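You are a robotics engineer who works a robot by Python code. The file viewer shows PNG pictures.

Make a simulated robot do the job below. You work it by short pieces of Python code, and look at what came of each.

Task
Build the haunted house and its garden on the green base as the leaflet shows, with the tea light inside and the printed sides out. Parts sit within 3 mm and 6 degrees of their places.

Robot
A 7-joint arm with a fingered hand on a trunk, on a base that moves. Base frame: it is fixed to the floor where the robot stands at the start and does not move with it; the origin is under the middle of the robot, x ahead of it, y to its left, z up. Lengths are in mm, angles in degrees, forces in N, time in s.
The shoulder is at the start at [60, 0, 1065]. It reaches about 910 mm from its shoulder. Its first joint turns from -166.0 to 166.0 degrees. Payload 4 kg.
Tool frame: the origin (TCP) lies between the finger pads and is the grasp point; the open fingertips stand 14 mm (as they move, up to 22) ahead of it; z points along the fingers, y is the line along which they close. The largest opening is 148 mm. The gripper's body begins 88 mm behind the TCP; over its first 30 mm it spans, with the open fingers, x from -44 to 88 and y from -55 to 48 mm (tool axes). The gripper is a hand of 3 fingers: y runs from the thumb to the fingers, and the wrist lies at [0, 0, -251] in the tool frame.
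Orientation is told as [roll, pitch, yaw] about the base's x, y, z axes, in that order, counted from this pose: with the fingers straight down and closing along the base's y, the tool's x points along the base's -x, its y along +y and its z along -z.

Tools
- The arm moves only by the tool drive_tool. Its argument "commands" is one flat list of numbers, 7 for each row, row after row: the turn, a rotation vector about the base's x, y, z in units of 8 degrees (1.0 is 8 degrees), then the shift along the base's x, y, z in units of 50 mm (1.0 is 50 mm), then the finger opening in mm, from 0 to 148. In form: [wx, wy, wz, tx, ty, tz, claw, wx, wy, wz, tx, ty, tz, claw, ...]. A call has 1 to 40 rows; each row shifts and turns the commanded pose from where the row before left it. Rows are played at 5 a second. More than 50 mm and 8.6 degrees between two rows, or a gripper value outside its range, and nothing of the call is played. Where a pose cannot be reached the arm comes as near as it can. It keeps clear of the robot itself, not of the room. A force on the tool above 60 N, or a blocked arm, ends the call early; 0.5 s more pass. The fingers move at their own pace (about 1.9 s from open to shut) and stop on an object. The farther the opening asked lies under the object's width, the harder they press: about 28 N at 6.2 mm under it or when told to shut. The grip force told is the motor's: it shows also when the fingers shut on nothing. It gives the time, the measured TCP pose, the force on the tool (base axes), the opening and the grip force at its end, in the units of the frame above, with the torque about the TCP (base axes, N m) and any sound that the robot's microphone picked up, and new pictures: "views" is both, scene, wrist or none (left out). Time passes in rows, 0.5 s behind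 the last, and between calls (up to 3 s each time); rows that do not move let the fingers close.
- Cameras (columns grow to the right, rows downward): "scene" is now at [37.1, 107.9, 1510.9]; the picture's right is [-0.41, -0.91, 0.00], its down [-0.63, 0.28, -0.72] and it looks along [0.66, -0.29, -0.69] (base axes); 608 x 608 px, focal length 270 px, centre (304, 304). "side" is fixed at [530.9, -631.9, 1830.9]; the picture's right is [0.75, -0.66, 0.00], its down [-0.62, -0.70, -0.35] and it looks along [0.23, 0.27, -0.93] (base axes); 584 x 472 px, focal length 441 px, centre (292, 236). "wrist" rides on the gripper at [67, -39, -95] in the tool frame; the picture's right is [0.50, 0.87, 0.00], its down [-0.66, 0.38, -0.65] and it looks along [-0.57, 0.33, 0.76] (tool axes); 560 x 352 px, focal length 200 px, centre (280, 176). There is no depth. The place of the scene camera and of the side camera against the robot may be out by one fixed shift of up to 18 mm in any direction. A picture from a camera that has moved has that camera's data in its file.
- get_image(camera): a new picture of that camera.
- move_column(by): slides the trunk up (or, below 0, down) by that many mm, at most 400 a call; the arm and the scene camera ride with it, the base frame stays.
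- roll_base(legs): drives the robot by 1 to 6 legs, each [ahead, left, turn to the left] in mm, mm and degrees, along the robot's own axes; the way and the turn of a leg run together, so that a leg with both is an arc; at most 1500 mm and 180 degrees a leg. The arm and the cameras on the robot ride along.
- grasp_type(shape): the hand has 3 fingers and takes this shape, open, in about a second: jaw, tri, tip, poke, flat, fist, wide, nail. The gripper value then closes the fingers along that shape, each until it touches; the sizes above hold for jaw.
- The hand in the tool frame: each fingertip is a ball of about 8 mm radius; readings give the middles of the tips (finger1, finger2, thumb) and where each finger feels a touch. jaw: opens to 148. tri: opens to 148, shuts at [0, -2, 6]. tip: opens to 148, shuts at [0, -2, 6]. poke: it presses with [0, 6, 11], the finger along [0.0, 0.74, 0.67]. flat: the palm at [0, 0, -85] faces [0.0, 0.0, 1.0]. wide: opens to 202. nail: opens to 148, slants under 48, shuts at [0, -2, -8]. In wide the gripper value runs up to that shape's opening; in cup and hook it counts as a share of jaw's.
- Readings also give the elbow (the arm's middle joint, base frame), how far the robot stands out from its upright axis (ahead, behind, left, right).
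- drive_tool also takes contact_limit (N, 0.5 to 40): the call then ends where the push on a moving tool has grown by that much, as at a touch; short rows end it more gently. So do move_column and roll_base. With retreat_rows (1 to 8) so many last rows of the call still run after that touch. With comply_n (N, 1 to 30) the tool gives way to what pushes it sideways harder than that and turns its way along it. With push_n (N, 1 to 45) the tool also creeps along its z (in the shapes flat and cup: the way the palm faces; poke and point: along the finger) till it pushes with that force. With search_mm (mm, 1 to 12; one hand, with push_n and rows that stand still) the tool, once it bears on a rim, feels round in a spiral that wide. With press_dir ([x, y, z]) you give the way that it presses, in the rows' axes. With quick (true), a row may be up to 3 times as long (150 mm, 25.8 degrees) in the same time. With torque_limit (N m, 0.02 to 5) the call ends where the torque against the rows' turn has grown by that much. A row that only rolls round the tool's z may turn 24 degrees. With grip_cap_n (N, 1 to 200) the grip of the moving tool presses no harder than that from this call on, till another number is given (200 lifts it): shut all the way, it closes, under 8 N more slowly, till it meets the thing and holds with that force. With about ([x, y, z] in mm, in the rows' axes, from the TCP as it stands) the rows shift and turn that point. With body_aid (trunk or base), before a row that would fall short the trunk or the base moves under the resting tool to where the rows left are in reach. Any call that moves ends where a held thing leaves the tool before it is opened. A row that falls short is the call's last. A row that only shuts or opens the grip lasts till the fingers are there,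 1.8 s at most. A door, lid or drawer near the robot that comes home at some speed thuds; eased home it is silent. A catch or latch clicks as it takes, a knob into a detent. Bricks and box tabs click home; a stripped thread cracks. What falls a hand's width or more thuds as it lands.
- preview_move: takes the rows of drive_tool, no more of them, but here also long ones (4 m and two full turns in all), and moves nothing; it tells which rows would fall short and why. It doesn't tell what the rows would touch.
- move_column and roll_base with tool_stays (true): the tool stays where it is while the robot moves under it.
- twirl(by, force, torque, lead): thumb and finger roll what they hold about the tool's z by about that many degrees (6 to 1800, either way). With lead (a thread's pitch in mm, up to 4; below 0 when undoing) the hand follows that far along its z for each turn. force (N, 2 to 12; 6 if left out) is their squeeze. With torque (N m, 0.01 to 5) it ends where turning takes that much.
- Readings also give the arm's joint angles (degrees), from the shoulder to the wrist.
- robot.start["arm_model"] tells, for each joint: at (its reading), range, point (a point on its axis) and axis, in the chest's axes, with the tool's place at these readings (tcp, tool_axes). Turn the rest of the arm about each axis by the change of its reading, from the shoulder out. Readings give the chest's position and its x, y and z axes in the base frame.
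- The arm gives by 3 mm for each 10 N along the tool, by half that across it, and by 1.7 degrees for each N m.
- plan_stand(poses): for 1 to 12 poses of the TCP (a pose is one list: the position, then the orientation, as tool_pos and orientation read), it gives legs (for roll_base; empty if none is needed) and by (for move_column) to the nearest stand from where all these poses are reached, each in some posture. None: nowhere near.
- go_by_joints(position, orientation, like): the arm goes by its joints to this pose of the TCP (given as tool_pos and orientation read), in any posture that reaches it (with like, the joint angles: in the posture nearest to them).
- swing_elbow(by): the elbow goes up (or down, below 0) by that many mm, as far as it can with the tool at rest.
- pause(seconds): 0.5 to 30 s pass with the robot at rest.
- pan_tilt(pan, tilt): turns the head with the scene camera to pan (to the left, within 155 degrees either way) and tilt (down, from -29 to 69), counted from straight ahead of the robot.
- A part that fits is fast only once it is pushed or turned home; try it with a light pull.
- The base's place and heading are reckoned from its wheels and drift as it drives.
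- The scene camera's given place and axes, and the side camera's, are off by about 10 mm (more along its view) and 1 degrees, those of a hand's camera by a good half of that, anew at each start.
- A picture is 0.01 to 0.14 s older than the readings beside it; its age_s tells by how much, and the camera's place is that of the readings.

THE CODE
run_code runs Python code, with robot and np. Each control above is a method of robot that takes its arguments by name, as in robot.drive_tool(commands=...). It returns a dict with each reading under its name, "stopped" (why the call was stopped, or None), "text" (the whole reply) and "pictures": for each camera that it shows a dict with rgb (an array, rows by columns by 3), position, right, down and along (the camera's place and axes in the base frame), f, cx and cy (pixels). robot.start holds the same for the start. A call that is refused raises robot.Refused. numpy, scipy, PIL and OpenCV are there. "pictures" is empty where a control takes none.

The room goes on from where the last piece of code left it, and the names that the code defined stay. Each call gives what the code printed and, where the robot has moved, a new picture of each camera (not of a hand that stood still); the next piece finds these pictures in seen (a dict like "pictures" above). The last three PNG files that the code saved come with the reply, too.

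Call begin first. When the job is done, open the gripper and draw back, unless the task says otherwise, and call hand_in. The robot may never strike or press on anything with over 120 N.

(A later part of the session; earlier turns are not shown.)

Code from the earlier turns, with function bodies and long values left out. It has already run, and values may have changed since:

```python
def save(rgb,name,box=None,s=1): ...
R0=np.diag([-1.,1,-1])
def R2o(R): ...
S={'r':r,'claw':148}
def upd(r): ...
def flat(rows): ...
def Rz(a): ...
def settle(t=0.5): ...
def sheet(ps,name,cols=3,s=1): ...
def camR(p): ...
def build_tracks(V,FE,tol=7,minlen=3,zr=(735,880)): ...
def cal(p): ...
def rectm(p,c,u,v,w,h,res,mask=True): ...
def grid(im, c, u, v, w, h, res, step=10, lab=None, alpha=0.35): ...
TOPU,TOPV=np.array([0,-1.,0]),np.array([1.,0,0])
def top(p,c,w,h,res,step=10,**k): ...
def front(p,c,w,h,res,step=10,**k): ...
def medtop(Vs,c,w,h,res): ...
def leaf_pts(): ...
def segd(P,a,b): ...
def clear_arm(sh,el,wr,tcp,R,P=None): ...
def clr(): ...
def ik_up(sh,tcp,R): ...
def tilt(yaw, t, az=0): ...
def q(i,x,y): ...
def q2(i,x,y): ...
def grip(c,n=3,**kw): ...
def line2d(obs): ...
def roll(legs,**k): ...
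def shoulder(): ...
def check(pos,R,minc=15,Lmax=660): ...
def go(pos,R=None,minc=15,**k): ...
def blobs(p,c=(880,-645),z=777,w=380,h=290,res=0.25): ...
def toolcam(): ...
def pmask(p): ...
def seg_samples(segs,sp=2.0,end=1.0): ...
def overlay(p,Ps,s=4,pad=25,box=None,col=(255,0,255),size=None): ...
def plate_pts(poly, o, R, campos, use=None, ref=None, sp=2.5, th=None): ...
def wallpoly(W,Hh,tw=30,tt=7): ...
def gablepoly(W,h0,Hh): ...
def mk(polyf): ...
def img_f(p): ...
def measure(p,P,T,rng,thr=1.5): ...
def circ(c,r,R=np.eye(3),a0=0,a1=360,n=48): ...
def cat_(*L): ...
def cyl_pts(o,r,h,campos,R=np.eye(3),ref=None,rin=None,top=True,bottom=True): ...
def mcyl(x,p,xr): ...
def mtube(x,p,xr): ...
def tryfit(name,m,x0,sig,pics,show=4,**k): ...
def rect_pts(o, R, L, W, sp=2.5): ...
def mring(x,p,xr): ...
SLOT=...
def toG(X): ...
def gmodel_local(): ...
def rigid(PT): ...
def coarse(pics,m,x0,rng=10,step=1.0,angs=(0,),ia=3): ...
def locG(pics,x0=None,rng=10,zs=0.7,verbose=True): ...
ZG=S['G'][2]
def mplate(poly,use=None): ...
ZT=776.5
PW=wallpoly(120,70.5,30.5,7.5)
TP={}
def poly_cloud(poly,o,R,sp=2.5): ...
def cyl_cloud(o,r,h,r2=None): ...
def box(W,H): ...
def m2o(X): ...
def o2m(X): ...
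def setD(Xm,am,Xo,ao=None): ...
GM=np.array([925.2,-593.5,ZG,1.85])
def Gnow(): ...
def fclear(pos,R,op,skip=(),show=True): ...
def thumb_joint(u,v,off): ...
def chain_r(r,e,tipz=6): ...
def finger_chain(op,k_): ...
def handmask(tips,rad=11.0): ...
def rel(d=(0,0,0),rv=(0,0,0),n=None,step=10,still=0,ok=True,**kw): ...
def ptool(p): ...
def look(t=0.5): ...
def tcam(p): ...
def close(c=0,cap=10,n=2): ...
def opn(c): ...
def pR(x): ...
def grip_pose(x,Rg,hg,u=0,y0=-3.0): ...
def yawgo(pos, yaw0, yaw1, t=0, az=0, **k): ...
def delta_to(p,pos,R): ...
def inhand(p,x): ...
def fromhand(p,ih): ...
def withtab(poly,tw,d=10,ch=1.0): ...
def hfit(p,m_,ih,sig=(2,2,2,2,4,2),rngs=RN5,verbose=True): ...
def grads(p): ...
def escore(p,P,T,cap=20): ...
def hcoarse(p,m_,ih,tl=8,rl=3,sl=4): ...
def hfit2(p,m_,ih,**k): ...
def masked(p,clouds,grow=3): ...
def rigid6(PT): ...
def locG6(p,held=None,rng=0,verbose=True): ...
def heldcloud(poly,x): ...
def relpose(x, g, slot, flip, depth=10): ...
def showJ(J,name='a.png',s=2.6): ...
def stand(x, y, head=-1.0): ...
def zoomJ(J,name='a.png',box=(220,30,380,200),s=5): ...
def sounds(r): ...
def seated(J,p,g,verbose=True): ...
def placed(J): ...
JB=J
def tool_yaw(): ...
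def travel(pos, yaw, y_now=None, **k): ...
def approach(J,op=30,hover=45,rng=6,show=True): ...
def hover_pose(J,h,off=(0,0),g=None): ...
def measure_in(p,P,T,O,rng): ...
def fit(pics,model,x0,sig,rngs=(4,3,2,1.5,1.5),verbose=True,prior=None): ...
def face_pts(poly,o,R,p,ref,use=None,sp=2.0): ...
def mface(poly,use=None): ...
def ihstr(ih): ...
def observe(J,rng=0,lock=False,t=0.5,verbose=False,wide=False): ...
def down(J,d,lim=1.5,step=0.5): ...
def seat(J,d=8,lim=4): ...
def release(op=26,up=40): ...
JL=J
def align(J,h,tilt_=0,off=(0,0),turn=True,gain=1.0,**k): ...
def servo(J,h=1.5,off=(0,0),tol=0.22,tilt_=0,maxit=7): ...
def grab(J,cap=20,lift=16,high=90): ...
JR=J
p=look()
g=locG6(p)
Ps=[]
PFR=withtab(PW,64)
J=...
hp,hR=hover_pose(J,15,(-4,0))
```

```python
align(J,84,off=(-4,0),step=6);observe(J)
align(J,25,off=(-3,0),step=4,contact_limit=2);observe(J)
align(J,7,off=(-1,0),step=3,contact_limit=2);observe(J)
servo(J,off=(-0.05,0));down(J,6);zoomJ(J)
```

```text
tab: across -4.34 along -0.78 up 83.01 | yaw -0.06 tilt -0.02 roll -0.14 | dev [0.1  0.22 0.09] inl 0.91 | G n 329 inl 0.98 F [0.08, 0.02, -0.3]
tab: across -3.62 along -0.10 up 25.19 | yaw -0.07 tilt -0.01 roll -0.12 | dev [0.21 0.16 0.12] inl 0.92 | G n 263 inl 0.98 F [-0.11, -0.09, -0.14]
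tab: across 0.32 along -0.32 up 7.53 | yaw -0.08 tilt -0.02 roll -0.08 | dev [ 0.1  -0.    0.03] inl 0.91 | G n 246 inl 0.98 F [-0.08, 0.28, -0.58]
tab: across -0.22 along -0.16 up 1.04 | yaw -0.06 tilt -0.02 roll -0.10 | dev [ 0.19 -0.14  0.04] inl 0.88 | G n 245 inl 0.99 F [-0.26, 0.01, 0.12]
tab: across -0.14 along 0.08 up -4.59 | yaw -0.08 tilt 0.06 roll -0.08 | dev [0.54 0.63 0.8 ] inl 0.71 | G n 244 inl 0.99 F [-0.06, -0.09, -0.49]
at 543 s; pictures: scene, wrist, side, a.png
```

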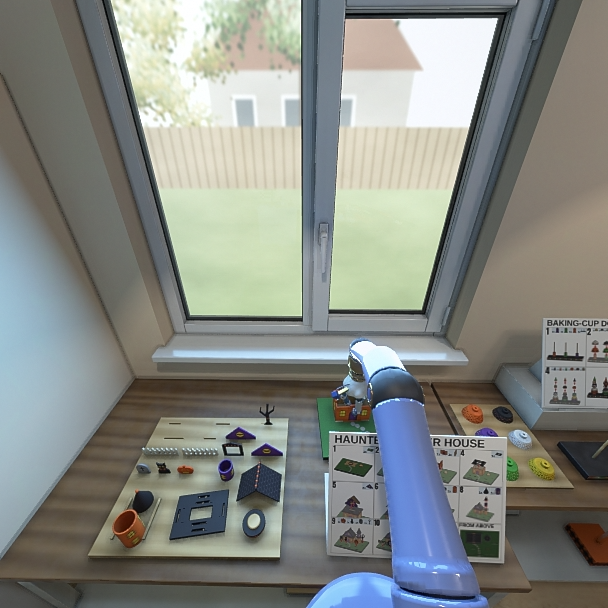

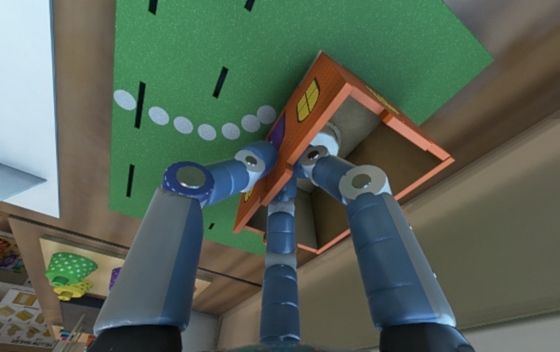

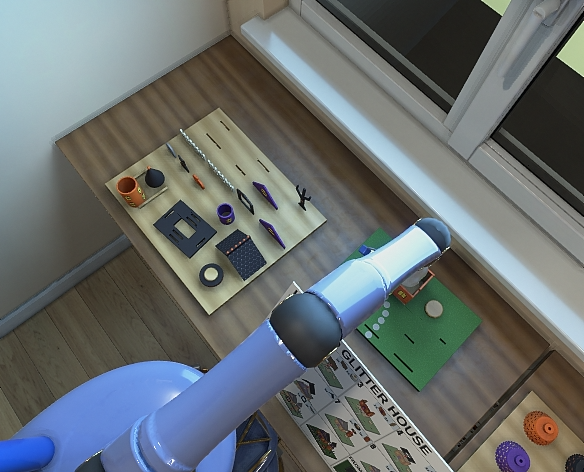

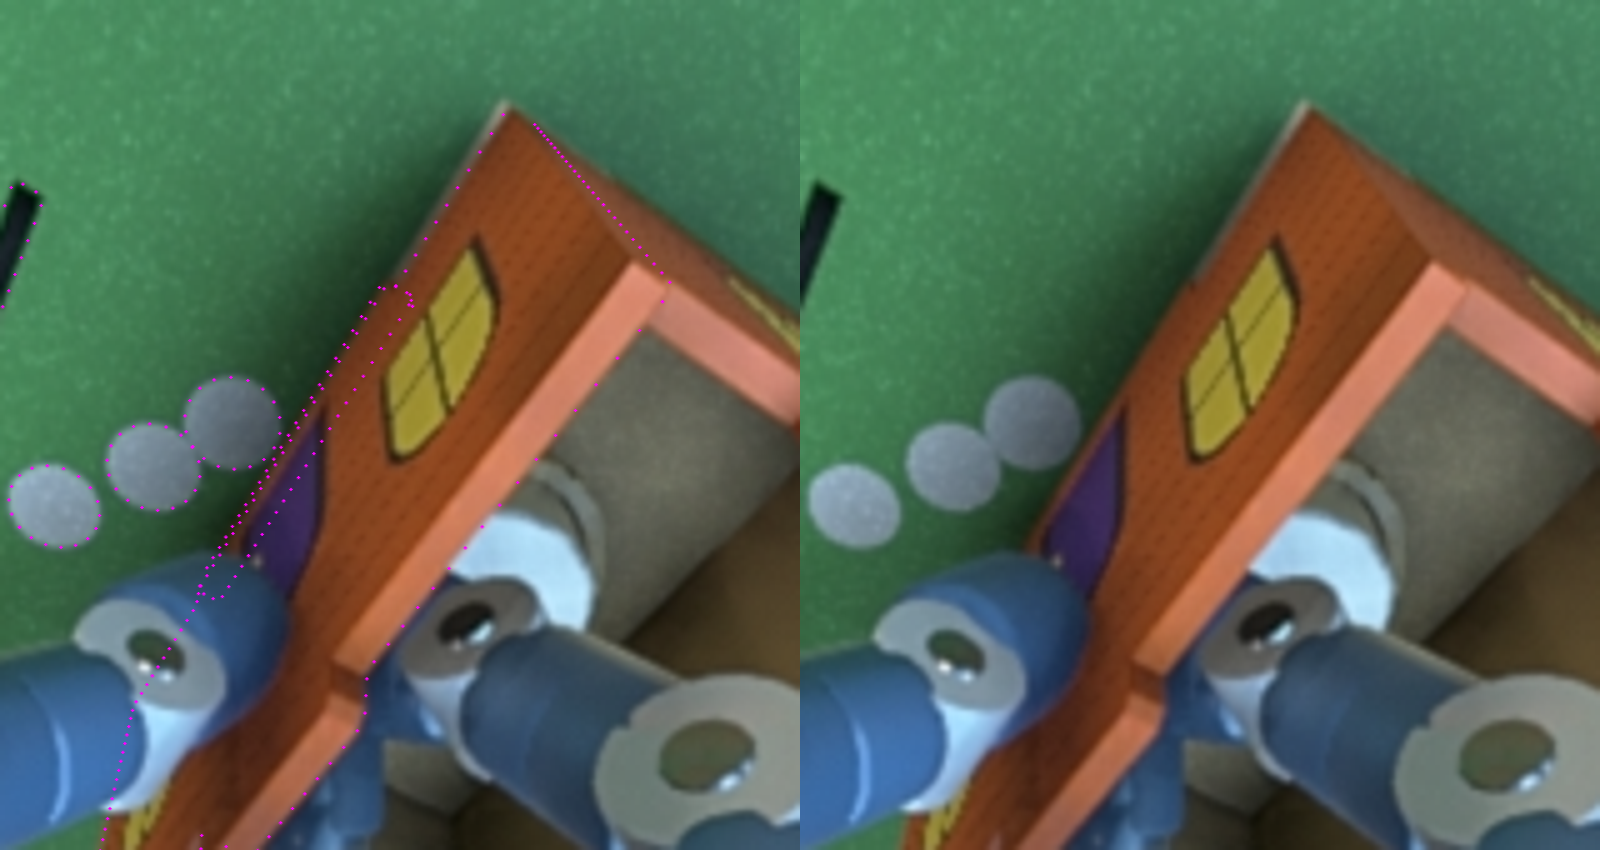

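```python
down(J,4,3);pa=J['p'];down(J,2,3);down(J,2,3);pb=J['p']
sheet([overlay(q_,np.zeros((1,3)),s=5,box=[220,30,380,200]) for q_ in (pa,pb)],'b.png',2)
release(22);placed(J);JF=J
HV=[]
opn(130)
for pos,yaw in (((900,-600,920),-90),((900,-600,930),-30),((905,-620,930),30),((900,-620,930),-130),((880,-600,925),-200)):
    travel(m2o([pos[0],pos[1]+6,pos[2]]),yaw);HV.append(look())
def snapG(p,rng=0):
    # move the picture's camera into the map frame by the base's own features
    g=locG6(p,rng=rng,verbose=False);Rg=pR(g);A=Rz(GM[3])@Rg.T;q={k:v for k,v in p.items()}
    q['position']=A@(p['position']-g[:3])+GM[:3]
    for k in('right','down','along'): q[k]=A@p[k]
    print('n',locG6.info['n'],'inl %.2f'%locG6.info['inl'],'z %.2f'%g[2],end='; ');return q
HS=[snapG(p) for p in HV]
g0=np.r_[GM,0,0]
for K in (JB,JL,JR,JF):
    s=K['slot'];x=np.r_[GM[:3]+Rz(GM[3])@[s[0],s[1],0],GM[3]+s[3]+K['flip'],0,0]
    mt=lambda x,p,xr:rect_pts(x[:3],Rz(x[3]),28.3,4.0,sp=1.5)
    y=fit(HS,mt,np.r_[x[:2],ZG+78,x[3]],[2,2,2,1],rngs=(2.5,2,1.5,1.5),verbose=False);print('\n',K['name'],'tab top',Rz(-GM[3])@(y[:3]-GM[:3]),'yaw',y[3]-x[3],fit.info['inl'])
sheet(HV,'a.png',3)
```

```text
tab: across -0.10 along -0.63 up -9.29 | yaw -0.07 tilt -0.01 roll -0.09 | dev [-0.19  0.17  0.1 ] inl 0.83 | G n 240 inl 0.99 F [0.25, -0.12, 0.03]
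tab: across -0.32 along -0.44 up -10.85 | yaw -0.06 tilt -0.05 roll -0.13 | dev [0.2  0.13 0.28] inl 0.85 | G n 239 inl 0.99 F [0.34, -0.42, -0.2]
STOP stopped in row 4: the force on the tool changed by as much as was asked; the commanded pose now lies on the row's line, as far along as the tool got
tab: across -0.25 along -0.36 up -11.17 | yaw -0.06 tilt -0.06 roll -0.13 | dev [ 0.17 -0.16  0.29] inl 0.91 | G n 238 inl 0.99 F [0.06, -0.12, 0.81]
n 214 inl 0.99 z 781.02; n 156 inl 0.98 z 780.94; n 168 inl 1.00 z 781.29; n 317 inl 1.00 z 780.81; n 274 inl 1.00 z 780.72; 
 back tab top [38.09 -0.38 77.42] yaw -0.04988073391646708 0.9634146341463414

 sideL tab top [ 0.22 58.15 77.1 ] yaw 0.1395983222436712 0.9875

 sideR tab top [  0.37 -58.09  77.21] yaw 0.5403281374499329 0.9698492462311558

 front tab top [-38.27   0.57  77.35] yaw 0.008039652415074094 0.955
at 572 s; pictures: scene, wrist, side, b.png, a.png
```

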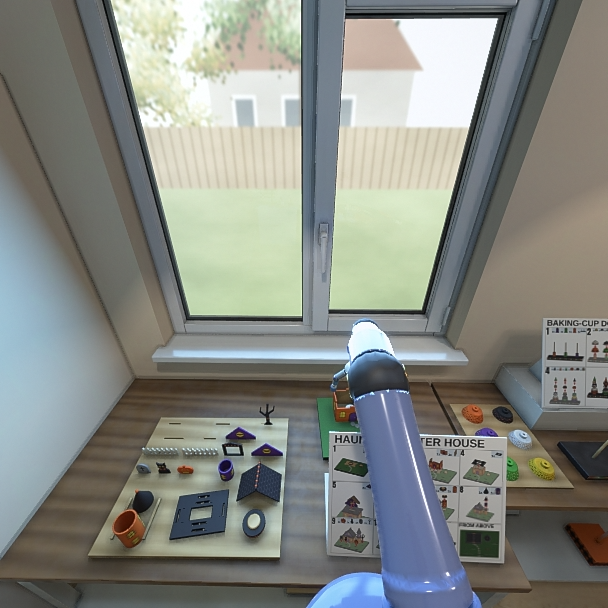

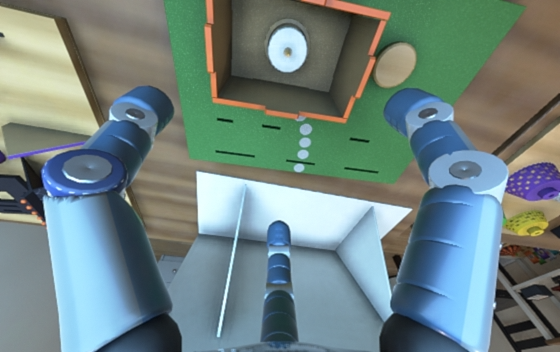

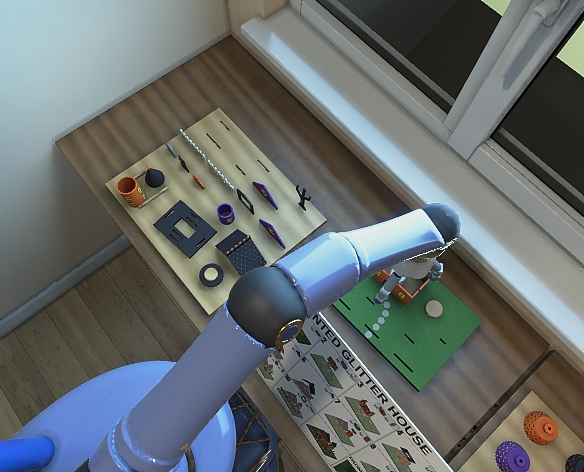

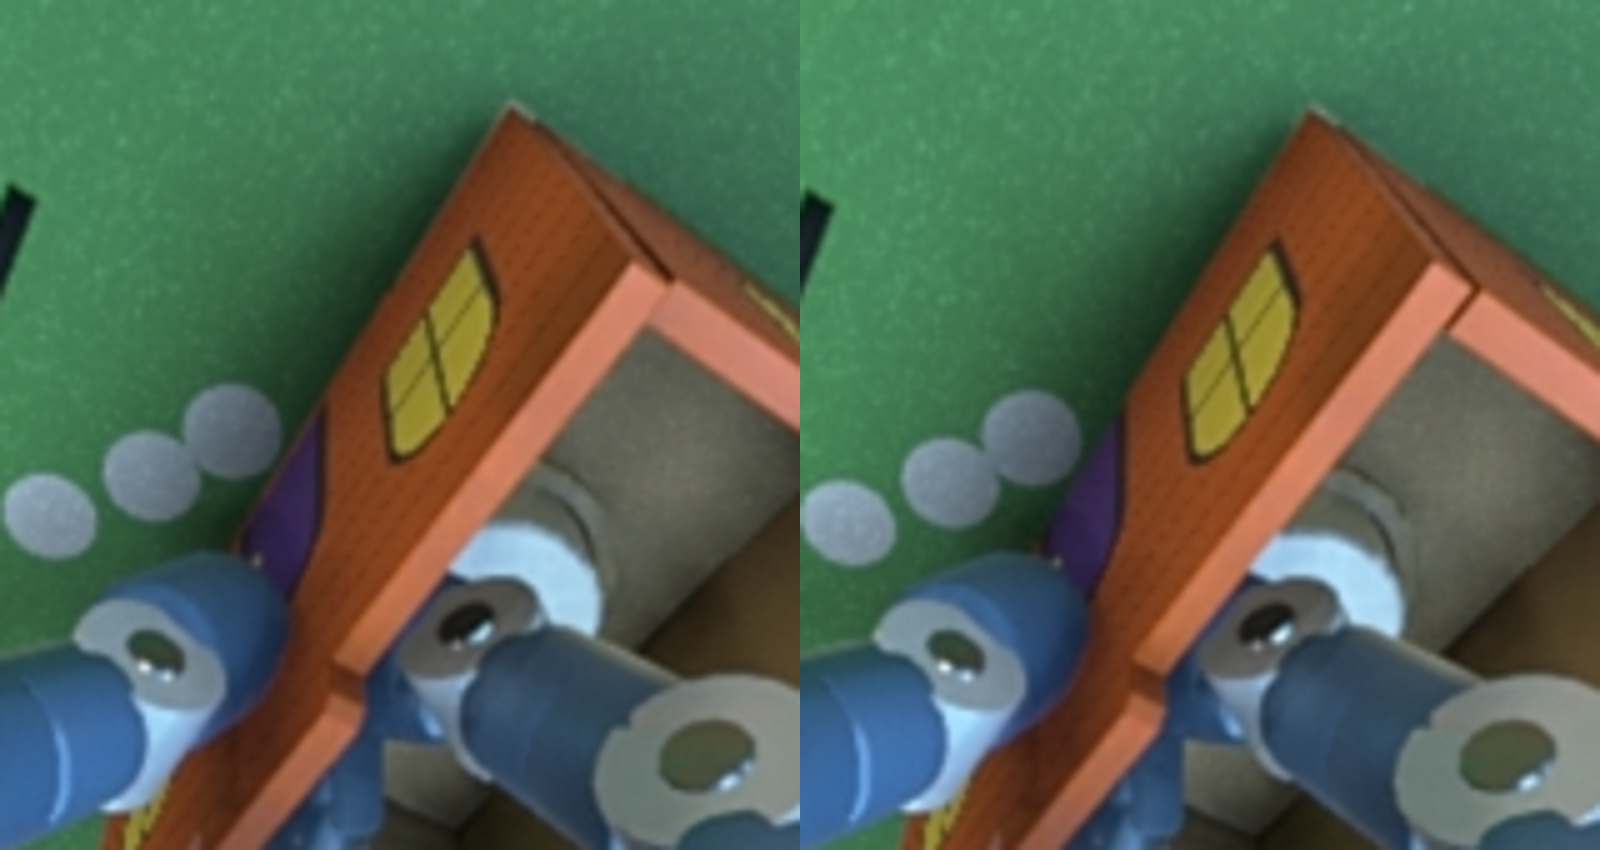

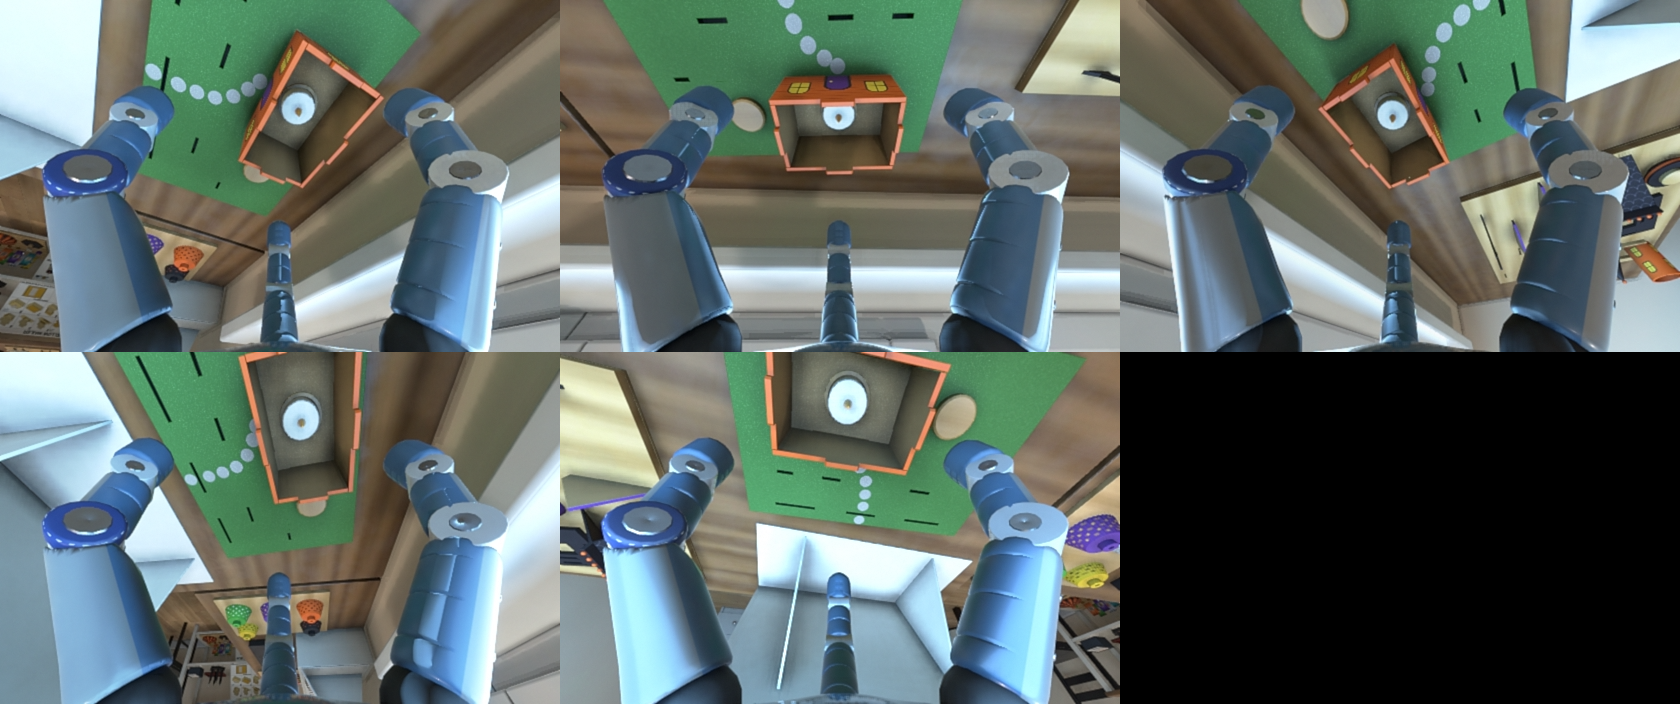

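```python
PW=wallpoly(120,70,30,7);PS=wallpoly(71,70,30,7)
travel([840,-560,985],-90)
stand(200,-330)
CV=[]
for pos,yaw in (((640,-150,900),-90),((610,-130,880),-120),((640,-150,885),-30),((610,-170,885),60),((610,-150,890),-10),((580,-150,885),-210)):
    P_=m2o(pos);fclear(P_,tilt(yaw,0),148)
    if yaw==-210: travel(P_+[0,0,30],yaw,claw=148);go(P_)
    else: travel(P_,yaw,claw=148)
    CV.append(look())
sheet(CV,'a.png',3)
```

```text
base [200.7, -331.5, -1.7] chest [200.2, -330.6, 1146.9] t 577.6 None [677.0, 337.0, 330.0, 296.0]
finger clearance {'purple': 64.2, 'pumpkin': 78.0, 'roof': 81.5, 'gate': 93.9}
finger clearance {'pumpkin': 59.9, 'orange': 66.8, 'roof': 77.7, 'purple': 87.2}
finger clearance {'purple': 52.5, 'orange': 59.1, 'gate': 62.1, 'fenceB': 71.4}
finger clearance {'purple': 48.2, 'roof': 78.3, 'disc': 93.4, 'pumpkin': 115.3}
finger clearance {'pumpkin': 70.6, 'purple': 74.2, 'orange': 75.4, 'roof': 77.5}
finger clearance {'orange': 67.5, 'roof': 72.5, 'purple': 82.9, 'disc': 88.0}
at 600 s; pictures: scene, wrist, side, a.png
```

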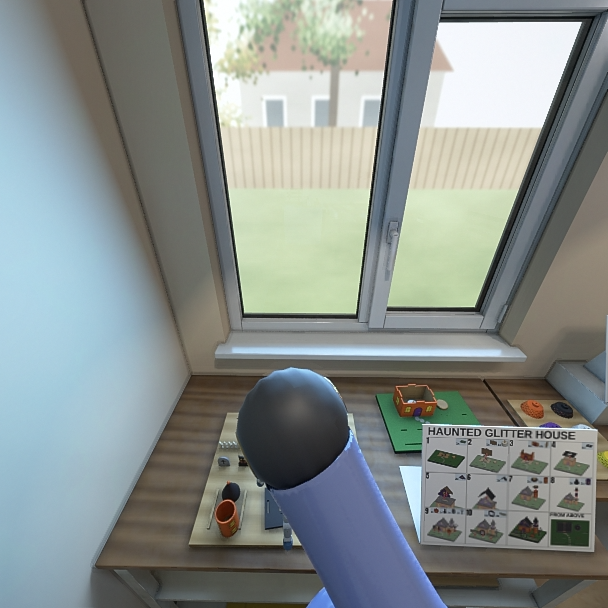

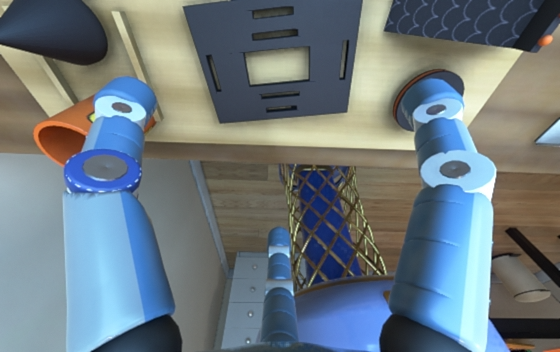

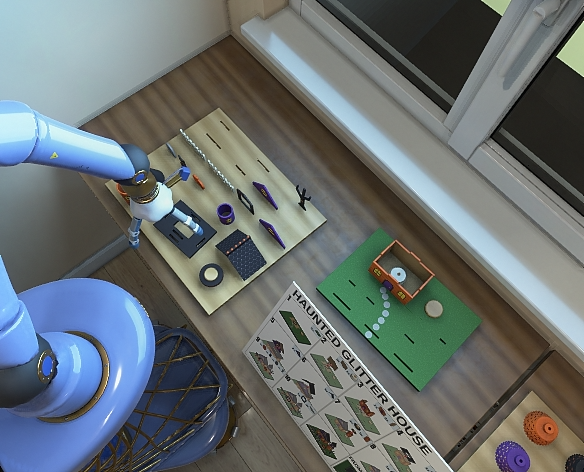

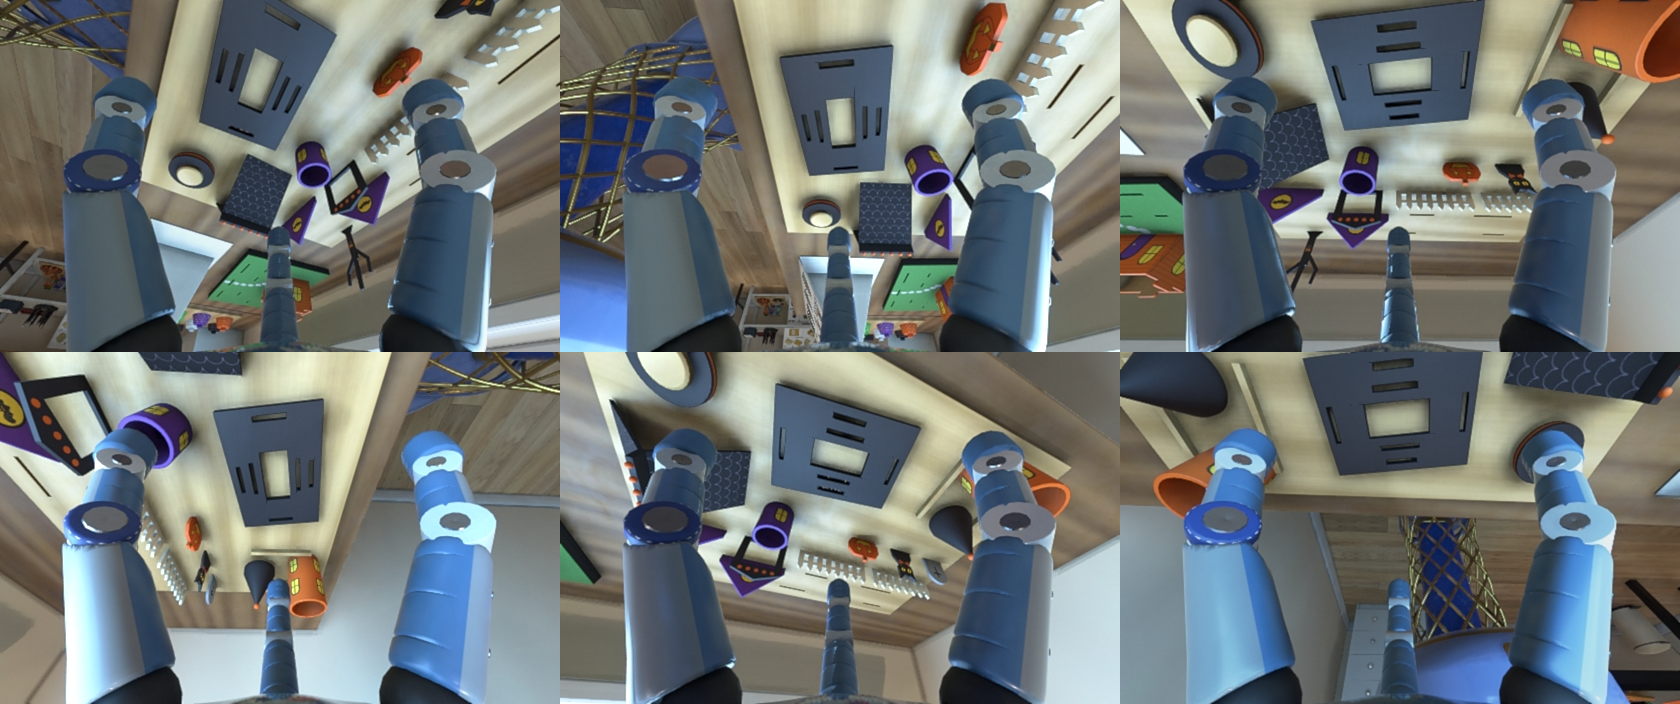

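```python
def box_sil(o,R,W,L,t,p,ref,sp=2.5,hole=False,c=(0,0)):
    # flat plate, top face at o; outline silhouettes (or hole edges: only the near rims are silhouettes)
    ro,rR=ref;cam=rR.T@(p['position']-ro);cs=[np.array([c[0]+sx*W/2,c[1]+sy*L/2,0.]) for sx,sy in ((-1,-1),(1,-1),(1,1),(-1,1))];segs=[]
    for k in range(4):
        a,b=cs[k],cs[(k+1)%4];n=np.array([(b-a)[1],-(b-a)[0],0]);vis=(n@(cam-a)>0)!=hole
        dz=np.array([0,0,-t if vis else 0.]);N=max(2,int((W if k%2==0 else L)/sp/2+.5)*2)
        segs.append((o+R@(a+dz),o+R@(b+dz),N))
    return segs
def mceil_shape(x,p,xr):
    ref=(xr[:3],Rz(xr[3]));R=Rz(x[3])
    def sg(W,L,W0,L0,hole):
        s0=box_sil(xr[:3],ref[1],W0,L0,xr[4],p,ref,hole=hole);s1=box_sil(x[:3],R,W,L,x[4],p,ref,hole=hole);return [(a,b,n0) for (a,b,_),(_,_,n0) in zip(s1,s0)]
    return seg_samples(sg(x[5],x[6],xr[5],xr[6],False)+sg(x[7],x[8],xr[7],xr[8],True))[:2]
x=np.r_[m2o([611,-148.5,781]),6.5+S['D'][2],4.5,97,137,29,58]
x=coarse(CV,mceil_shape,x,rng=8,angs=(-1,0,1))
ims=[];x=tryfit('ceil',mceil_shape,x,[3,3,2,2,2,4,4,3,3],CV,rngs=(5,4,3,2,1.5,1.5));xc=x.copy()
def medrect(Vs,c,u,v,w,h,res):
    A=[]
    for p in Vs:
        im,m=rectm(p,c,u,v,w,h,res);a=im.astype(np.float32);a[~m]=np.nan;A.append(a)
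    return np.nan_to_num(np.nanmean(A,0)).astype(np.uint8)
R=Rz(x[3]);save(grid(medrect(CV,x[:3],-R[:,1],R[:,0],160,120,0.125),[0,0,0],TOPU,TOPV,160,120,0.125,5,lab=10,alpha=0.15),'b.png');sheet(ims,'a.png',4)
```

```text
ceil fit [ 614.91 -156.32  784.64    5.65    7.18   96.04  134.34   27.48   55.8 ] sd [0.03 0.03 0.12 0.04 0.31 0.08 0.1  0.13 0.16] n 1406 inl 0.86 med 0.27
at 600 s; pictures: b.png, a.png
```

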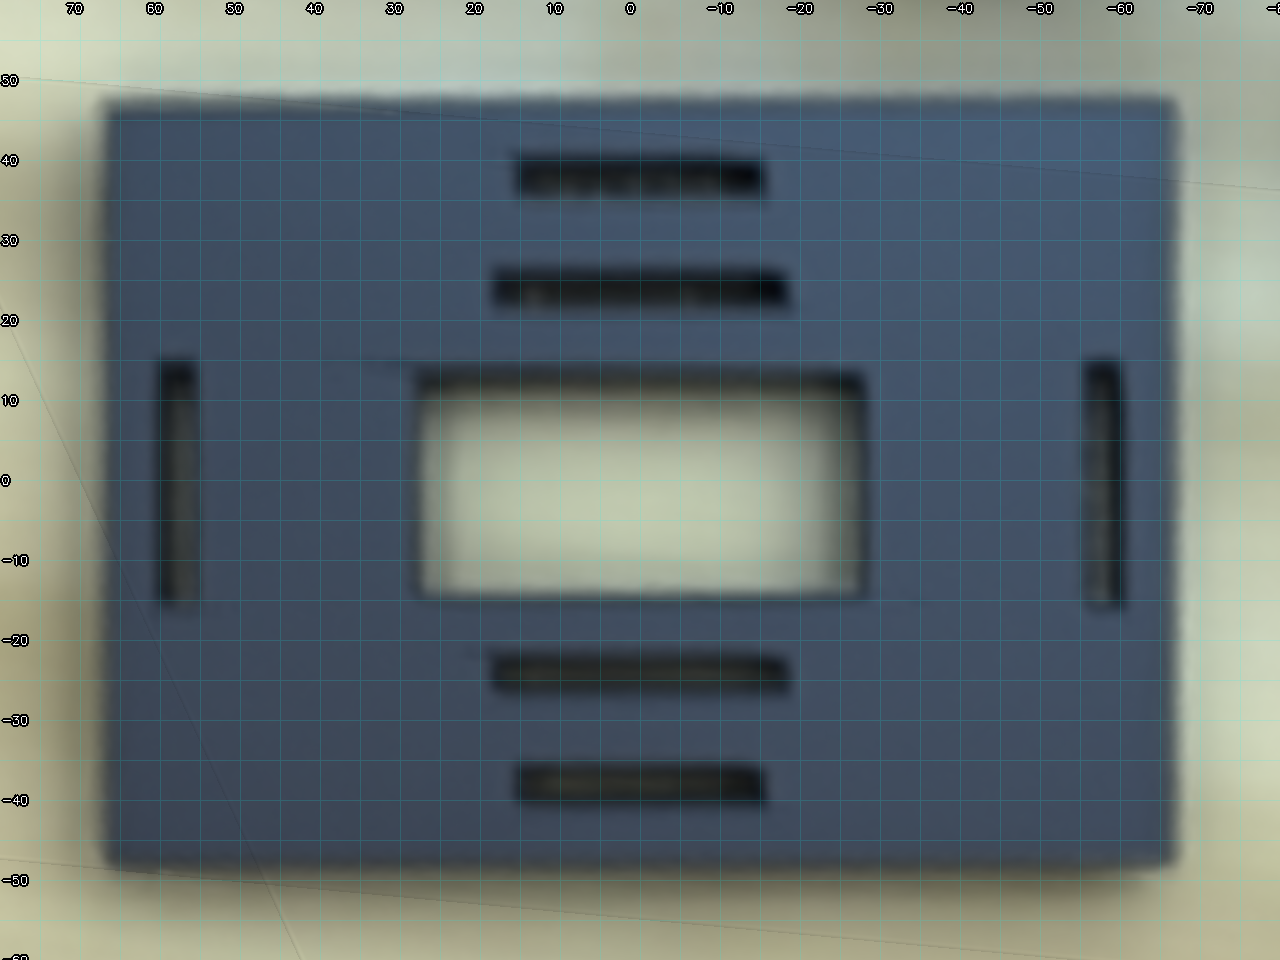

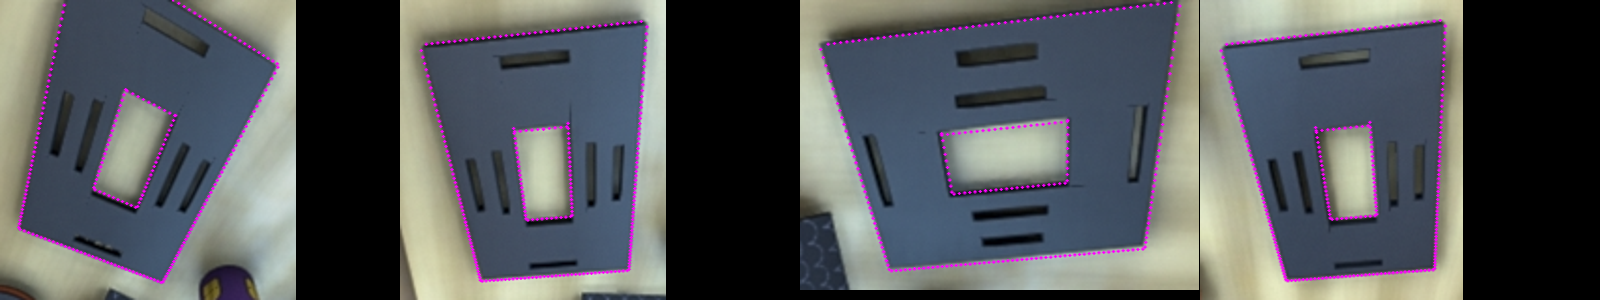

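```python
def mceil(x,p,xr):
    ref=(np.array(xr[:3]),pR(xr));o=np.array(x[:3]);R=pR(x)
    return seg_samples(box_sil(o,R,96,134.2,8,p,ref,sp=2)+box_sil(o,R,27.8,56,8,p,ref,hole=True,sp=2))[:2]
CEILM=np.r_[611.2,-148.6,784.5]
setD(CEILM,0,xc[:3])
def ceil_grip(x,h):
    R=Rz(x[3]-90)@R0;return np.r_[(np.array(x[:3])+Rz(x[3])@[18,0,0])[:2],ZT+h+6],R
x=np.r_[xc[:4],0,0];gp,gR=ceil_grip(x,8);fclear(gp,gR,146)
travel(gp+[0,0,110],-120);go(gp+[0,0,100],gR);go(gp+[0,0,25],gR,claw=146);p=look()
x=fit([p],mceil,x,[2,2,.5,1,.1,.1],rngs=(4,3,2,1.5,1.5));print(S['r']['fingertips'])
gp,gR=ceil_grip(x,8);d,rv=delta_to(p,gp,gR);print(d,rv)
rel([d[0],d[1],d[2]+4],rv,step=3,contact_limit=2,ok=False);p=look();x=fit([p],mceil,x,[2,2,.5,1,.1,.1],rngs=(3,2,1.5,1.5));print(delta_to(p,*ceil_grip(x,8)))
save(overlay(p,mceil(x,p,x)[0],s=2.6,box=[0,0,560,352]),'a.png')
```

```text
drift [  0.42 -10.81  -0.75]
finger clearance {'purple': 9.1, 'roof': 16.3, 'pumpkin': 45.0, 'orange': 51.4}
fit [ 614.63 -156.48  784.3     5.73   -0.03    0.05] sd [0.04 0.05 0.08 0.05 0.09 0.07] n 294 inl 0.98 med 0.08
[[70.7, 40.0, 6.2], [-70.2, 40.3, 6.0], [0.2, -81.7, 5.5]]
[ -0.03   0.61 -24.78] [ 0.11 -0.05  0.16]
fit [ 612.73 -156.57  784.55    5.71   -0.06    0.07] sd [0.03 0.04 0.06 0.05 0.08 0.06] n 295 inl 0.98 med 0.09
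(array([ 0.69, -0.41, -3.75]), array([ 0.08, -0.05,  0.15]))
at 608 s; pictures: scene, wrist, side, a.png
```

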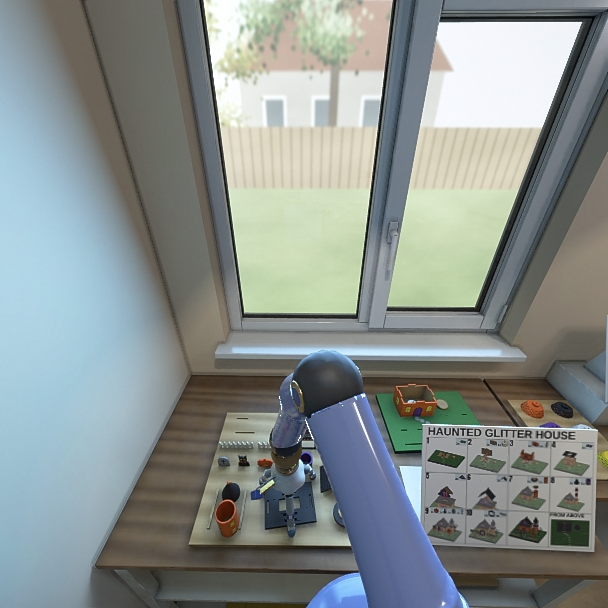

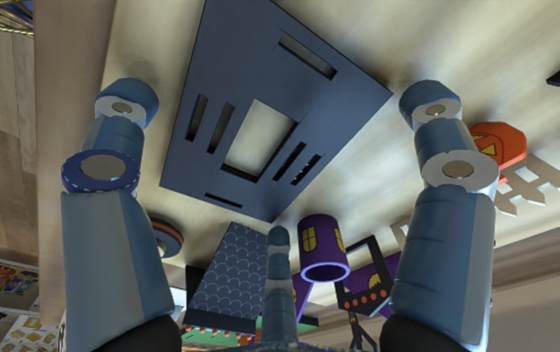

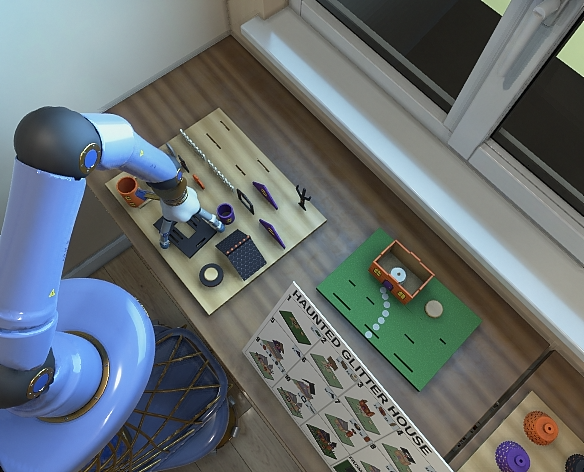

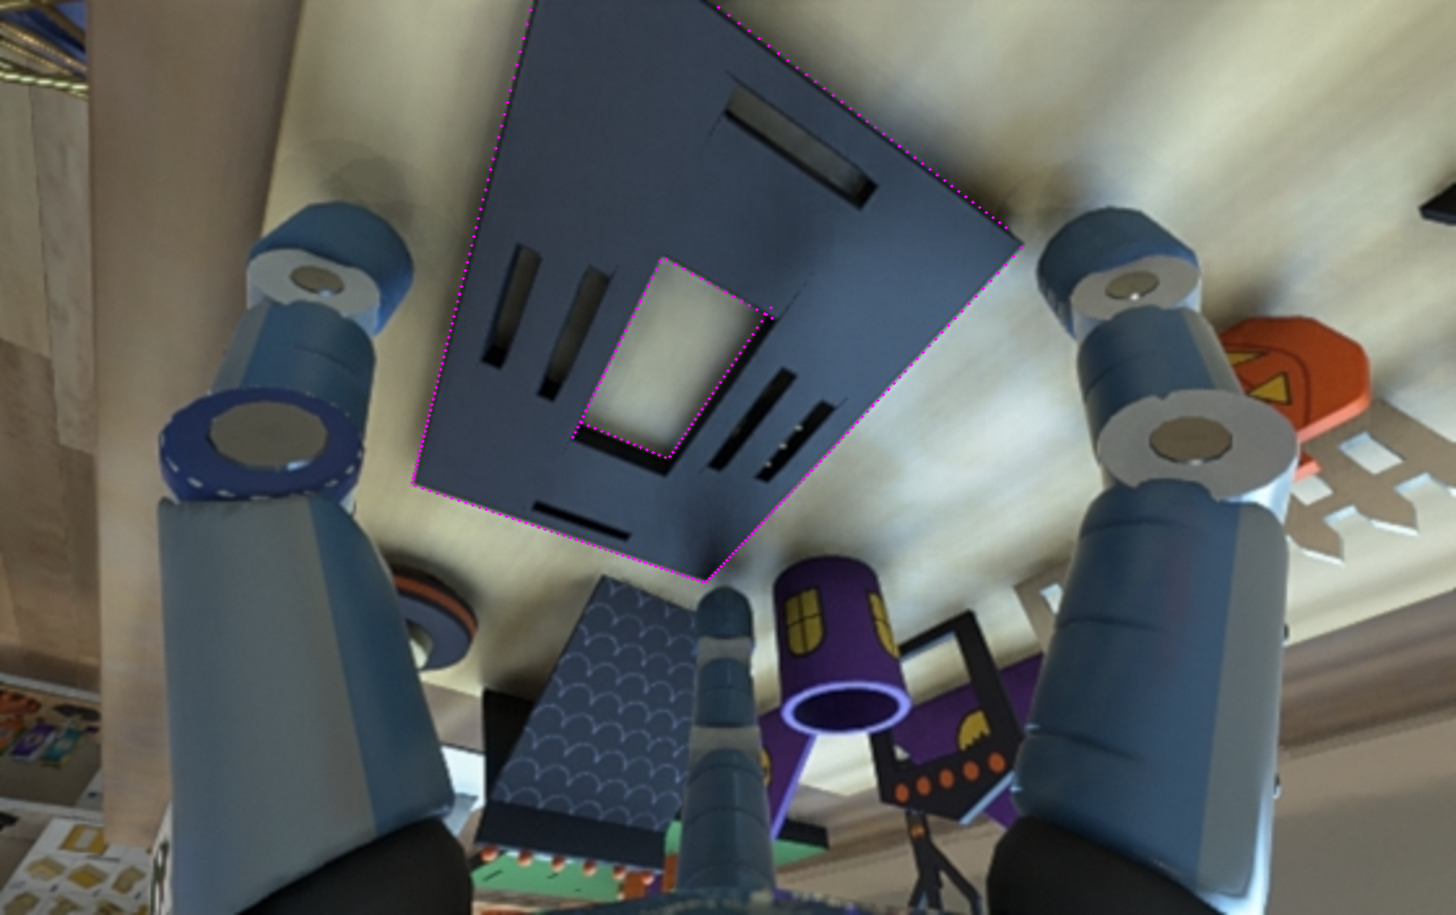

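```python
d,rv=delta_to(p,*ceil_grip(x,8));rel([d[0],d[1],0]);opn(141)
r=rel([0,0,-8],step=0.6,contact_limit=3);p=look();print(r['text'].split('joint')[0]);x=fit([p],mceil,x,[2,2,.5,1,.1,.1],rngs=(3,2,1.5,1.5));print(ihstr(inhand(p,x)))
S['claw']=112
r=upd(robot.drive_tool(commands=flat([[0]*6+[c] for c in (138,135,132,129,126,123,120,116,112,112,112)]),grip_cap_n=16,push_n=4));p=look();print(S['r']['text'].split('joint')[0])
x=fit([p],mceil,x,[2,2,1,1,1,1],rngs=(4,3,2,1.5,1.5));ih=inhand(p,x);print(ihstr(ih))
rel([0,0,7],step=1);p=look();print(S['r']['text'].split('joint')[0]);x,ih=hfit(p,mceil,ih)
save(overlay(p,mceil(x,p,x)[0],s=2.6,box=[0,0,560,352]),'a.png')
```

```text
STOP stopped in row 14: the force on the tool changed by as much as was asked; the commanded pose now lies on the row's line, as far along as the tool got
t: 613.2
tool_pos: [633.3, -155.3, 787.9]
orientation: [-0.1, -0.1, -84.4]
force: [-0.5, 0.2, 0.7]
torque: [0.02, 0.01, 0.02]
opening: 141.1
finger_force: 0.0
shape: tri
fingertips: [[68.2, 38.5, 6.4], [-67.4, 38.8, 6.0], [-0.4, -79.1, 6.1]]
touch: [[68.3, 39.1, 13.5], [-68.2, 39.2, 13.4], [0.4, -78.9, 13.0]]

fit [ 613.09 -156.58  784.36    5.73   -0.09    0.1 ] sd [0.03 0.04 0.06 0.05 0.08 0.06] n 291 inl 0.98 med 0.08
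in hand [  0.14 -18.73   3.08] tilt -0.05 roll -0.13 yaw -0.03
t: 616.8
tool_pos: [633.9, -154.0, 792.1]
orientation: [0.4, 0.0, -84.5]
force: [1.1, 0.5, 4.7]
mean force: [0.22, 0.07, 4.66]
torque: [-0.01, -0.21, 0.03]
opening: 120.8
finger_force: 16.0
shape: tri
fingertips: [[50.1, 34.0, 9.4], [-48.1, 34.9, 8.6], [-0.5, -71.4, 6.7]]
touch: [[50.2, 28.8, 10.5], [-50.1, 30.1, 11.6], [0.5, -68.0, 6.9]]

fit [ 613.39 -155.26  785.5     5.37    1.31    0.13] sd [0.04 0.04 0.08 0.05 0.14 0.08] n 247 inl 0.95 med 0.06
in hand [  0.29 -19.07   6.38] tilt 1.71 roll 0.00 yaw 0.02
t: 619.2
tool_pos: [634.4, -154.0, 798.0]
orientation: [-0.1, 0.1, -84.5]
force: [0.1, 0.9, -0.9]
mean force: [0.35, -0.15, 0.06]
torque: [-0.01, -0.03, 0.0]
opening: 112.4
finger_force: 0.7
shape: tri
fingertips: [[52.8, 35.6, 6.3], [-51.9, 34.3, 7.1], [-0.5, -69.1, 6.0]]
touch: [[58.6, 33.2, 14.0], [-56.6, 32.2, 14.6], [0.4, -63.6, 5.9]]

fit [ 617.66 -157.18  790.01    6.15    4.87    1.33] sd [0.06 0.06 0.11 0.07 0.15 0.11] n 229 inl 0.72 med 0.17
   in hand [ -0.61 -15.85   7.33] tilt 4.87 roll -1.13 yaw -0.57
at 619 s; pictures: scene, wrist, side, a.png
```

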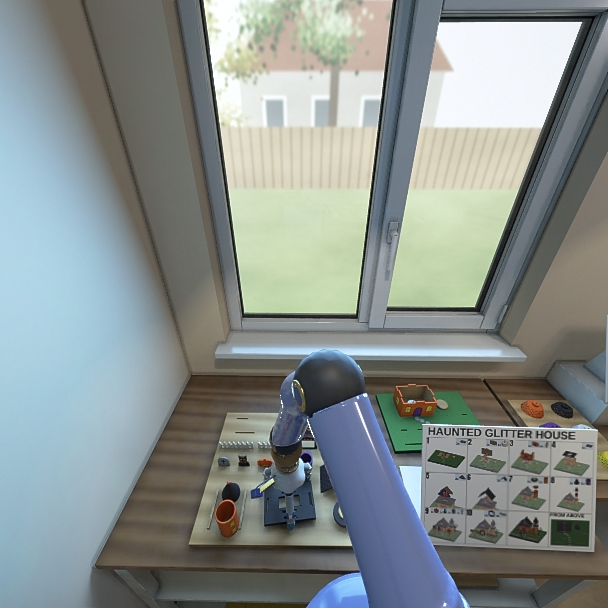

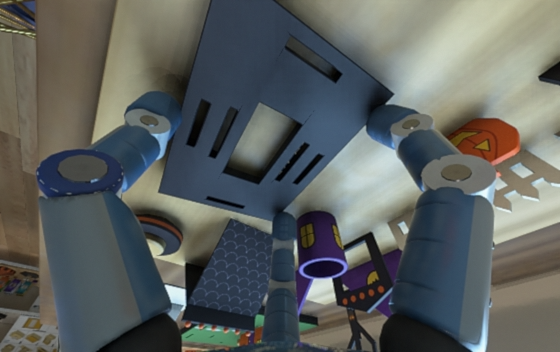

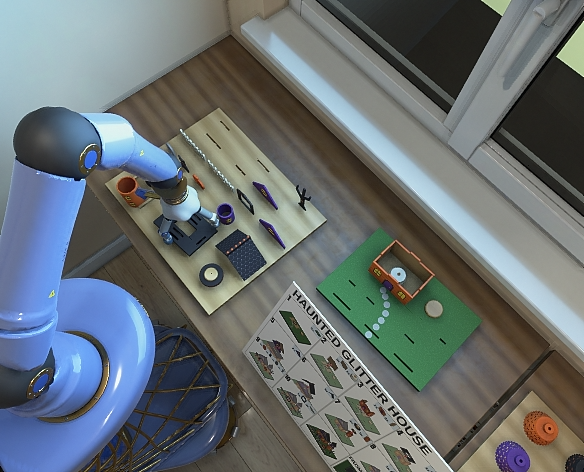

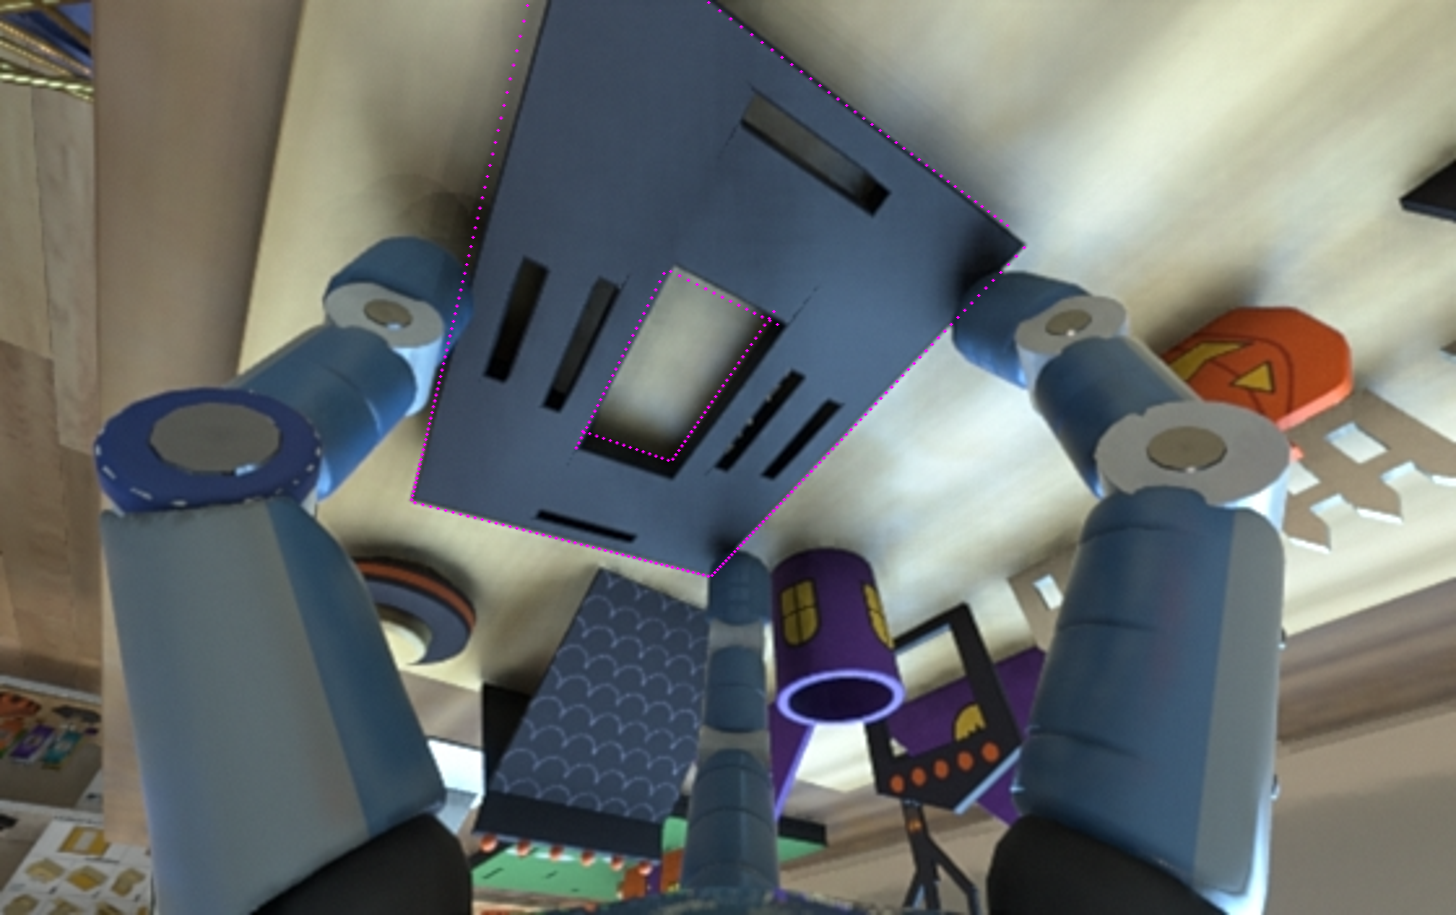

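```python
r=rel([0,0,-7],step=0.8,contact_limit=3);settle();print(S['r']['text'].split('joint')[0])
S['claw']=146
r=upd(robot.drive_tool(commands=flat([[0]*6+[c] for c in (116,120,124,128,132,136,141,146)])));print(sounds(r));settle()
rel([0,0,30],step=4);p=look()
x=np.r_[m2o(CEILM),5.7,0,0];x=coarse([p],mceil,x,rng=8,angs=(-2,-1,0,1,2));x=fit([p],mceil,x,[2,2,.5,1,.1,.1],rngs=(4,3,2,1.5,1.5))
def ceil_grip(x,h):
    R=Rz(x[3])@R0;return np.r_[(np.array(x[:3])+Rz(x[3])@[0,-10.7,0])[:2],ZT+h+6],R
gp,gR=ceil_grip(x,8);fclear(gp,gR,126)
rel([0,0,70]);go(gp+[0,0,90],gR,claw=126);go(gp+[0,0,22],gR);p=look();x=fit([p],mceil,x,[2,2,.5,1,.1,.1],rngs=(4,3,2,1.5,1.5));print(S['r']['fingertips'])
save(overlay(p,mceil(x,p,x)[0],s=2.6,box=[0,0,560,352]),'a.png')
```

```text
STOP stopped in row 2: the force on the tool changed by as much as was asked; the commanded pose now lies on the row's line, as far along as the tool got
t: 620.9
tool_pos: [633.0, -154.9, 797.8]
orientation: [-0.1, 0.0, -84.5]
force: [-0.1, -0.3, -0.1]
mean force: [-0.4, -0.33, 0.47]
torque: [-0.04, 0.02, -0.04]
opening: 106.8
finger_force: 0.1
shape: tri
fingertips: [[54.5, 31.2, 5.7], [-56.6, 32.8, 5.9], [0.1, -62.0, 5.9]]

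[]
fit [ 622.48 -155.78  784.04    5.74   -0.03    0.03] sd [0.07 0.05 0.14 0.09 0.09 0.09] n 229 inl 0.72 med 0.16
finger clearance {'roof': 3.9, 'pumpkin': 33.6, 'disc': 42.8, 'purple': 54.5}
fit [ 623.59 -155.86  784.38    5.86   -0.05    0.03] sd [0.08 0.05 0.11 0.08 0.09 0.08] n 247 inl 0.73 med 0.13
[[62.1, 35.9, 5.6], [-61.7, 35.1, 6.0], [-0.7, -71.3, 6.8]]
at 633 s; pictures: scene, wrist, side, a.png
```

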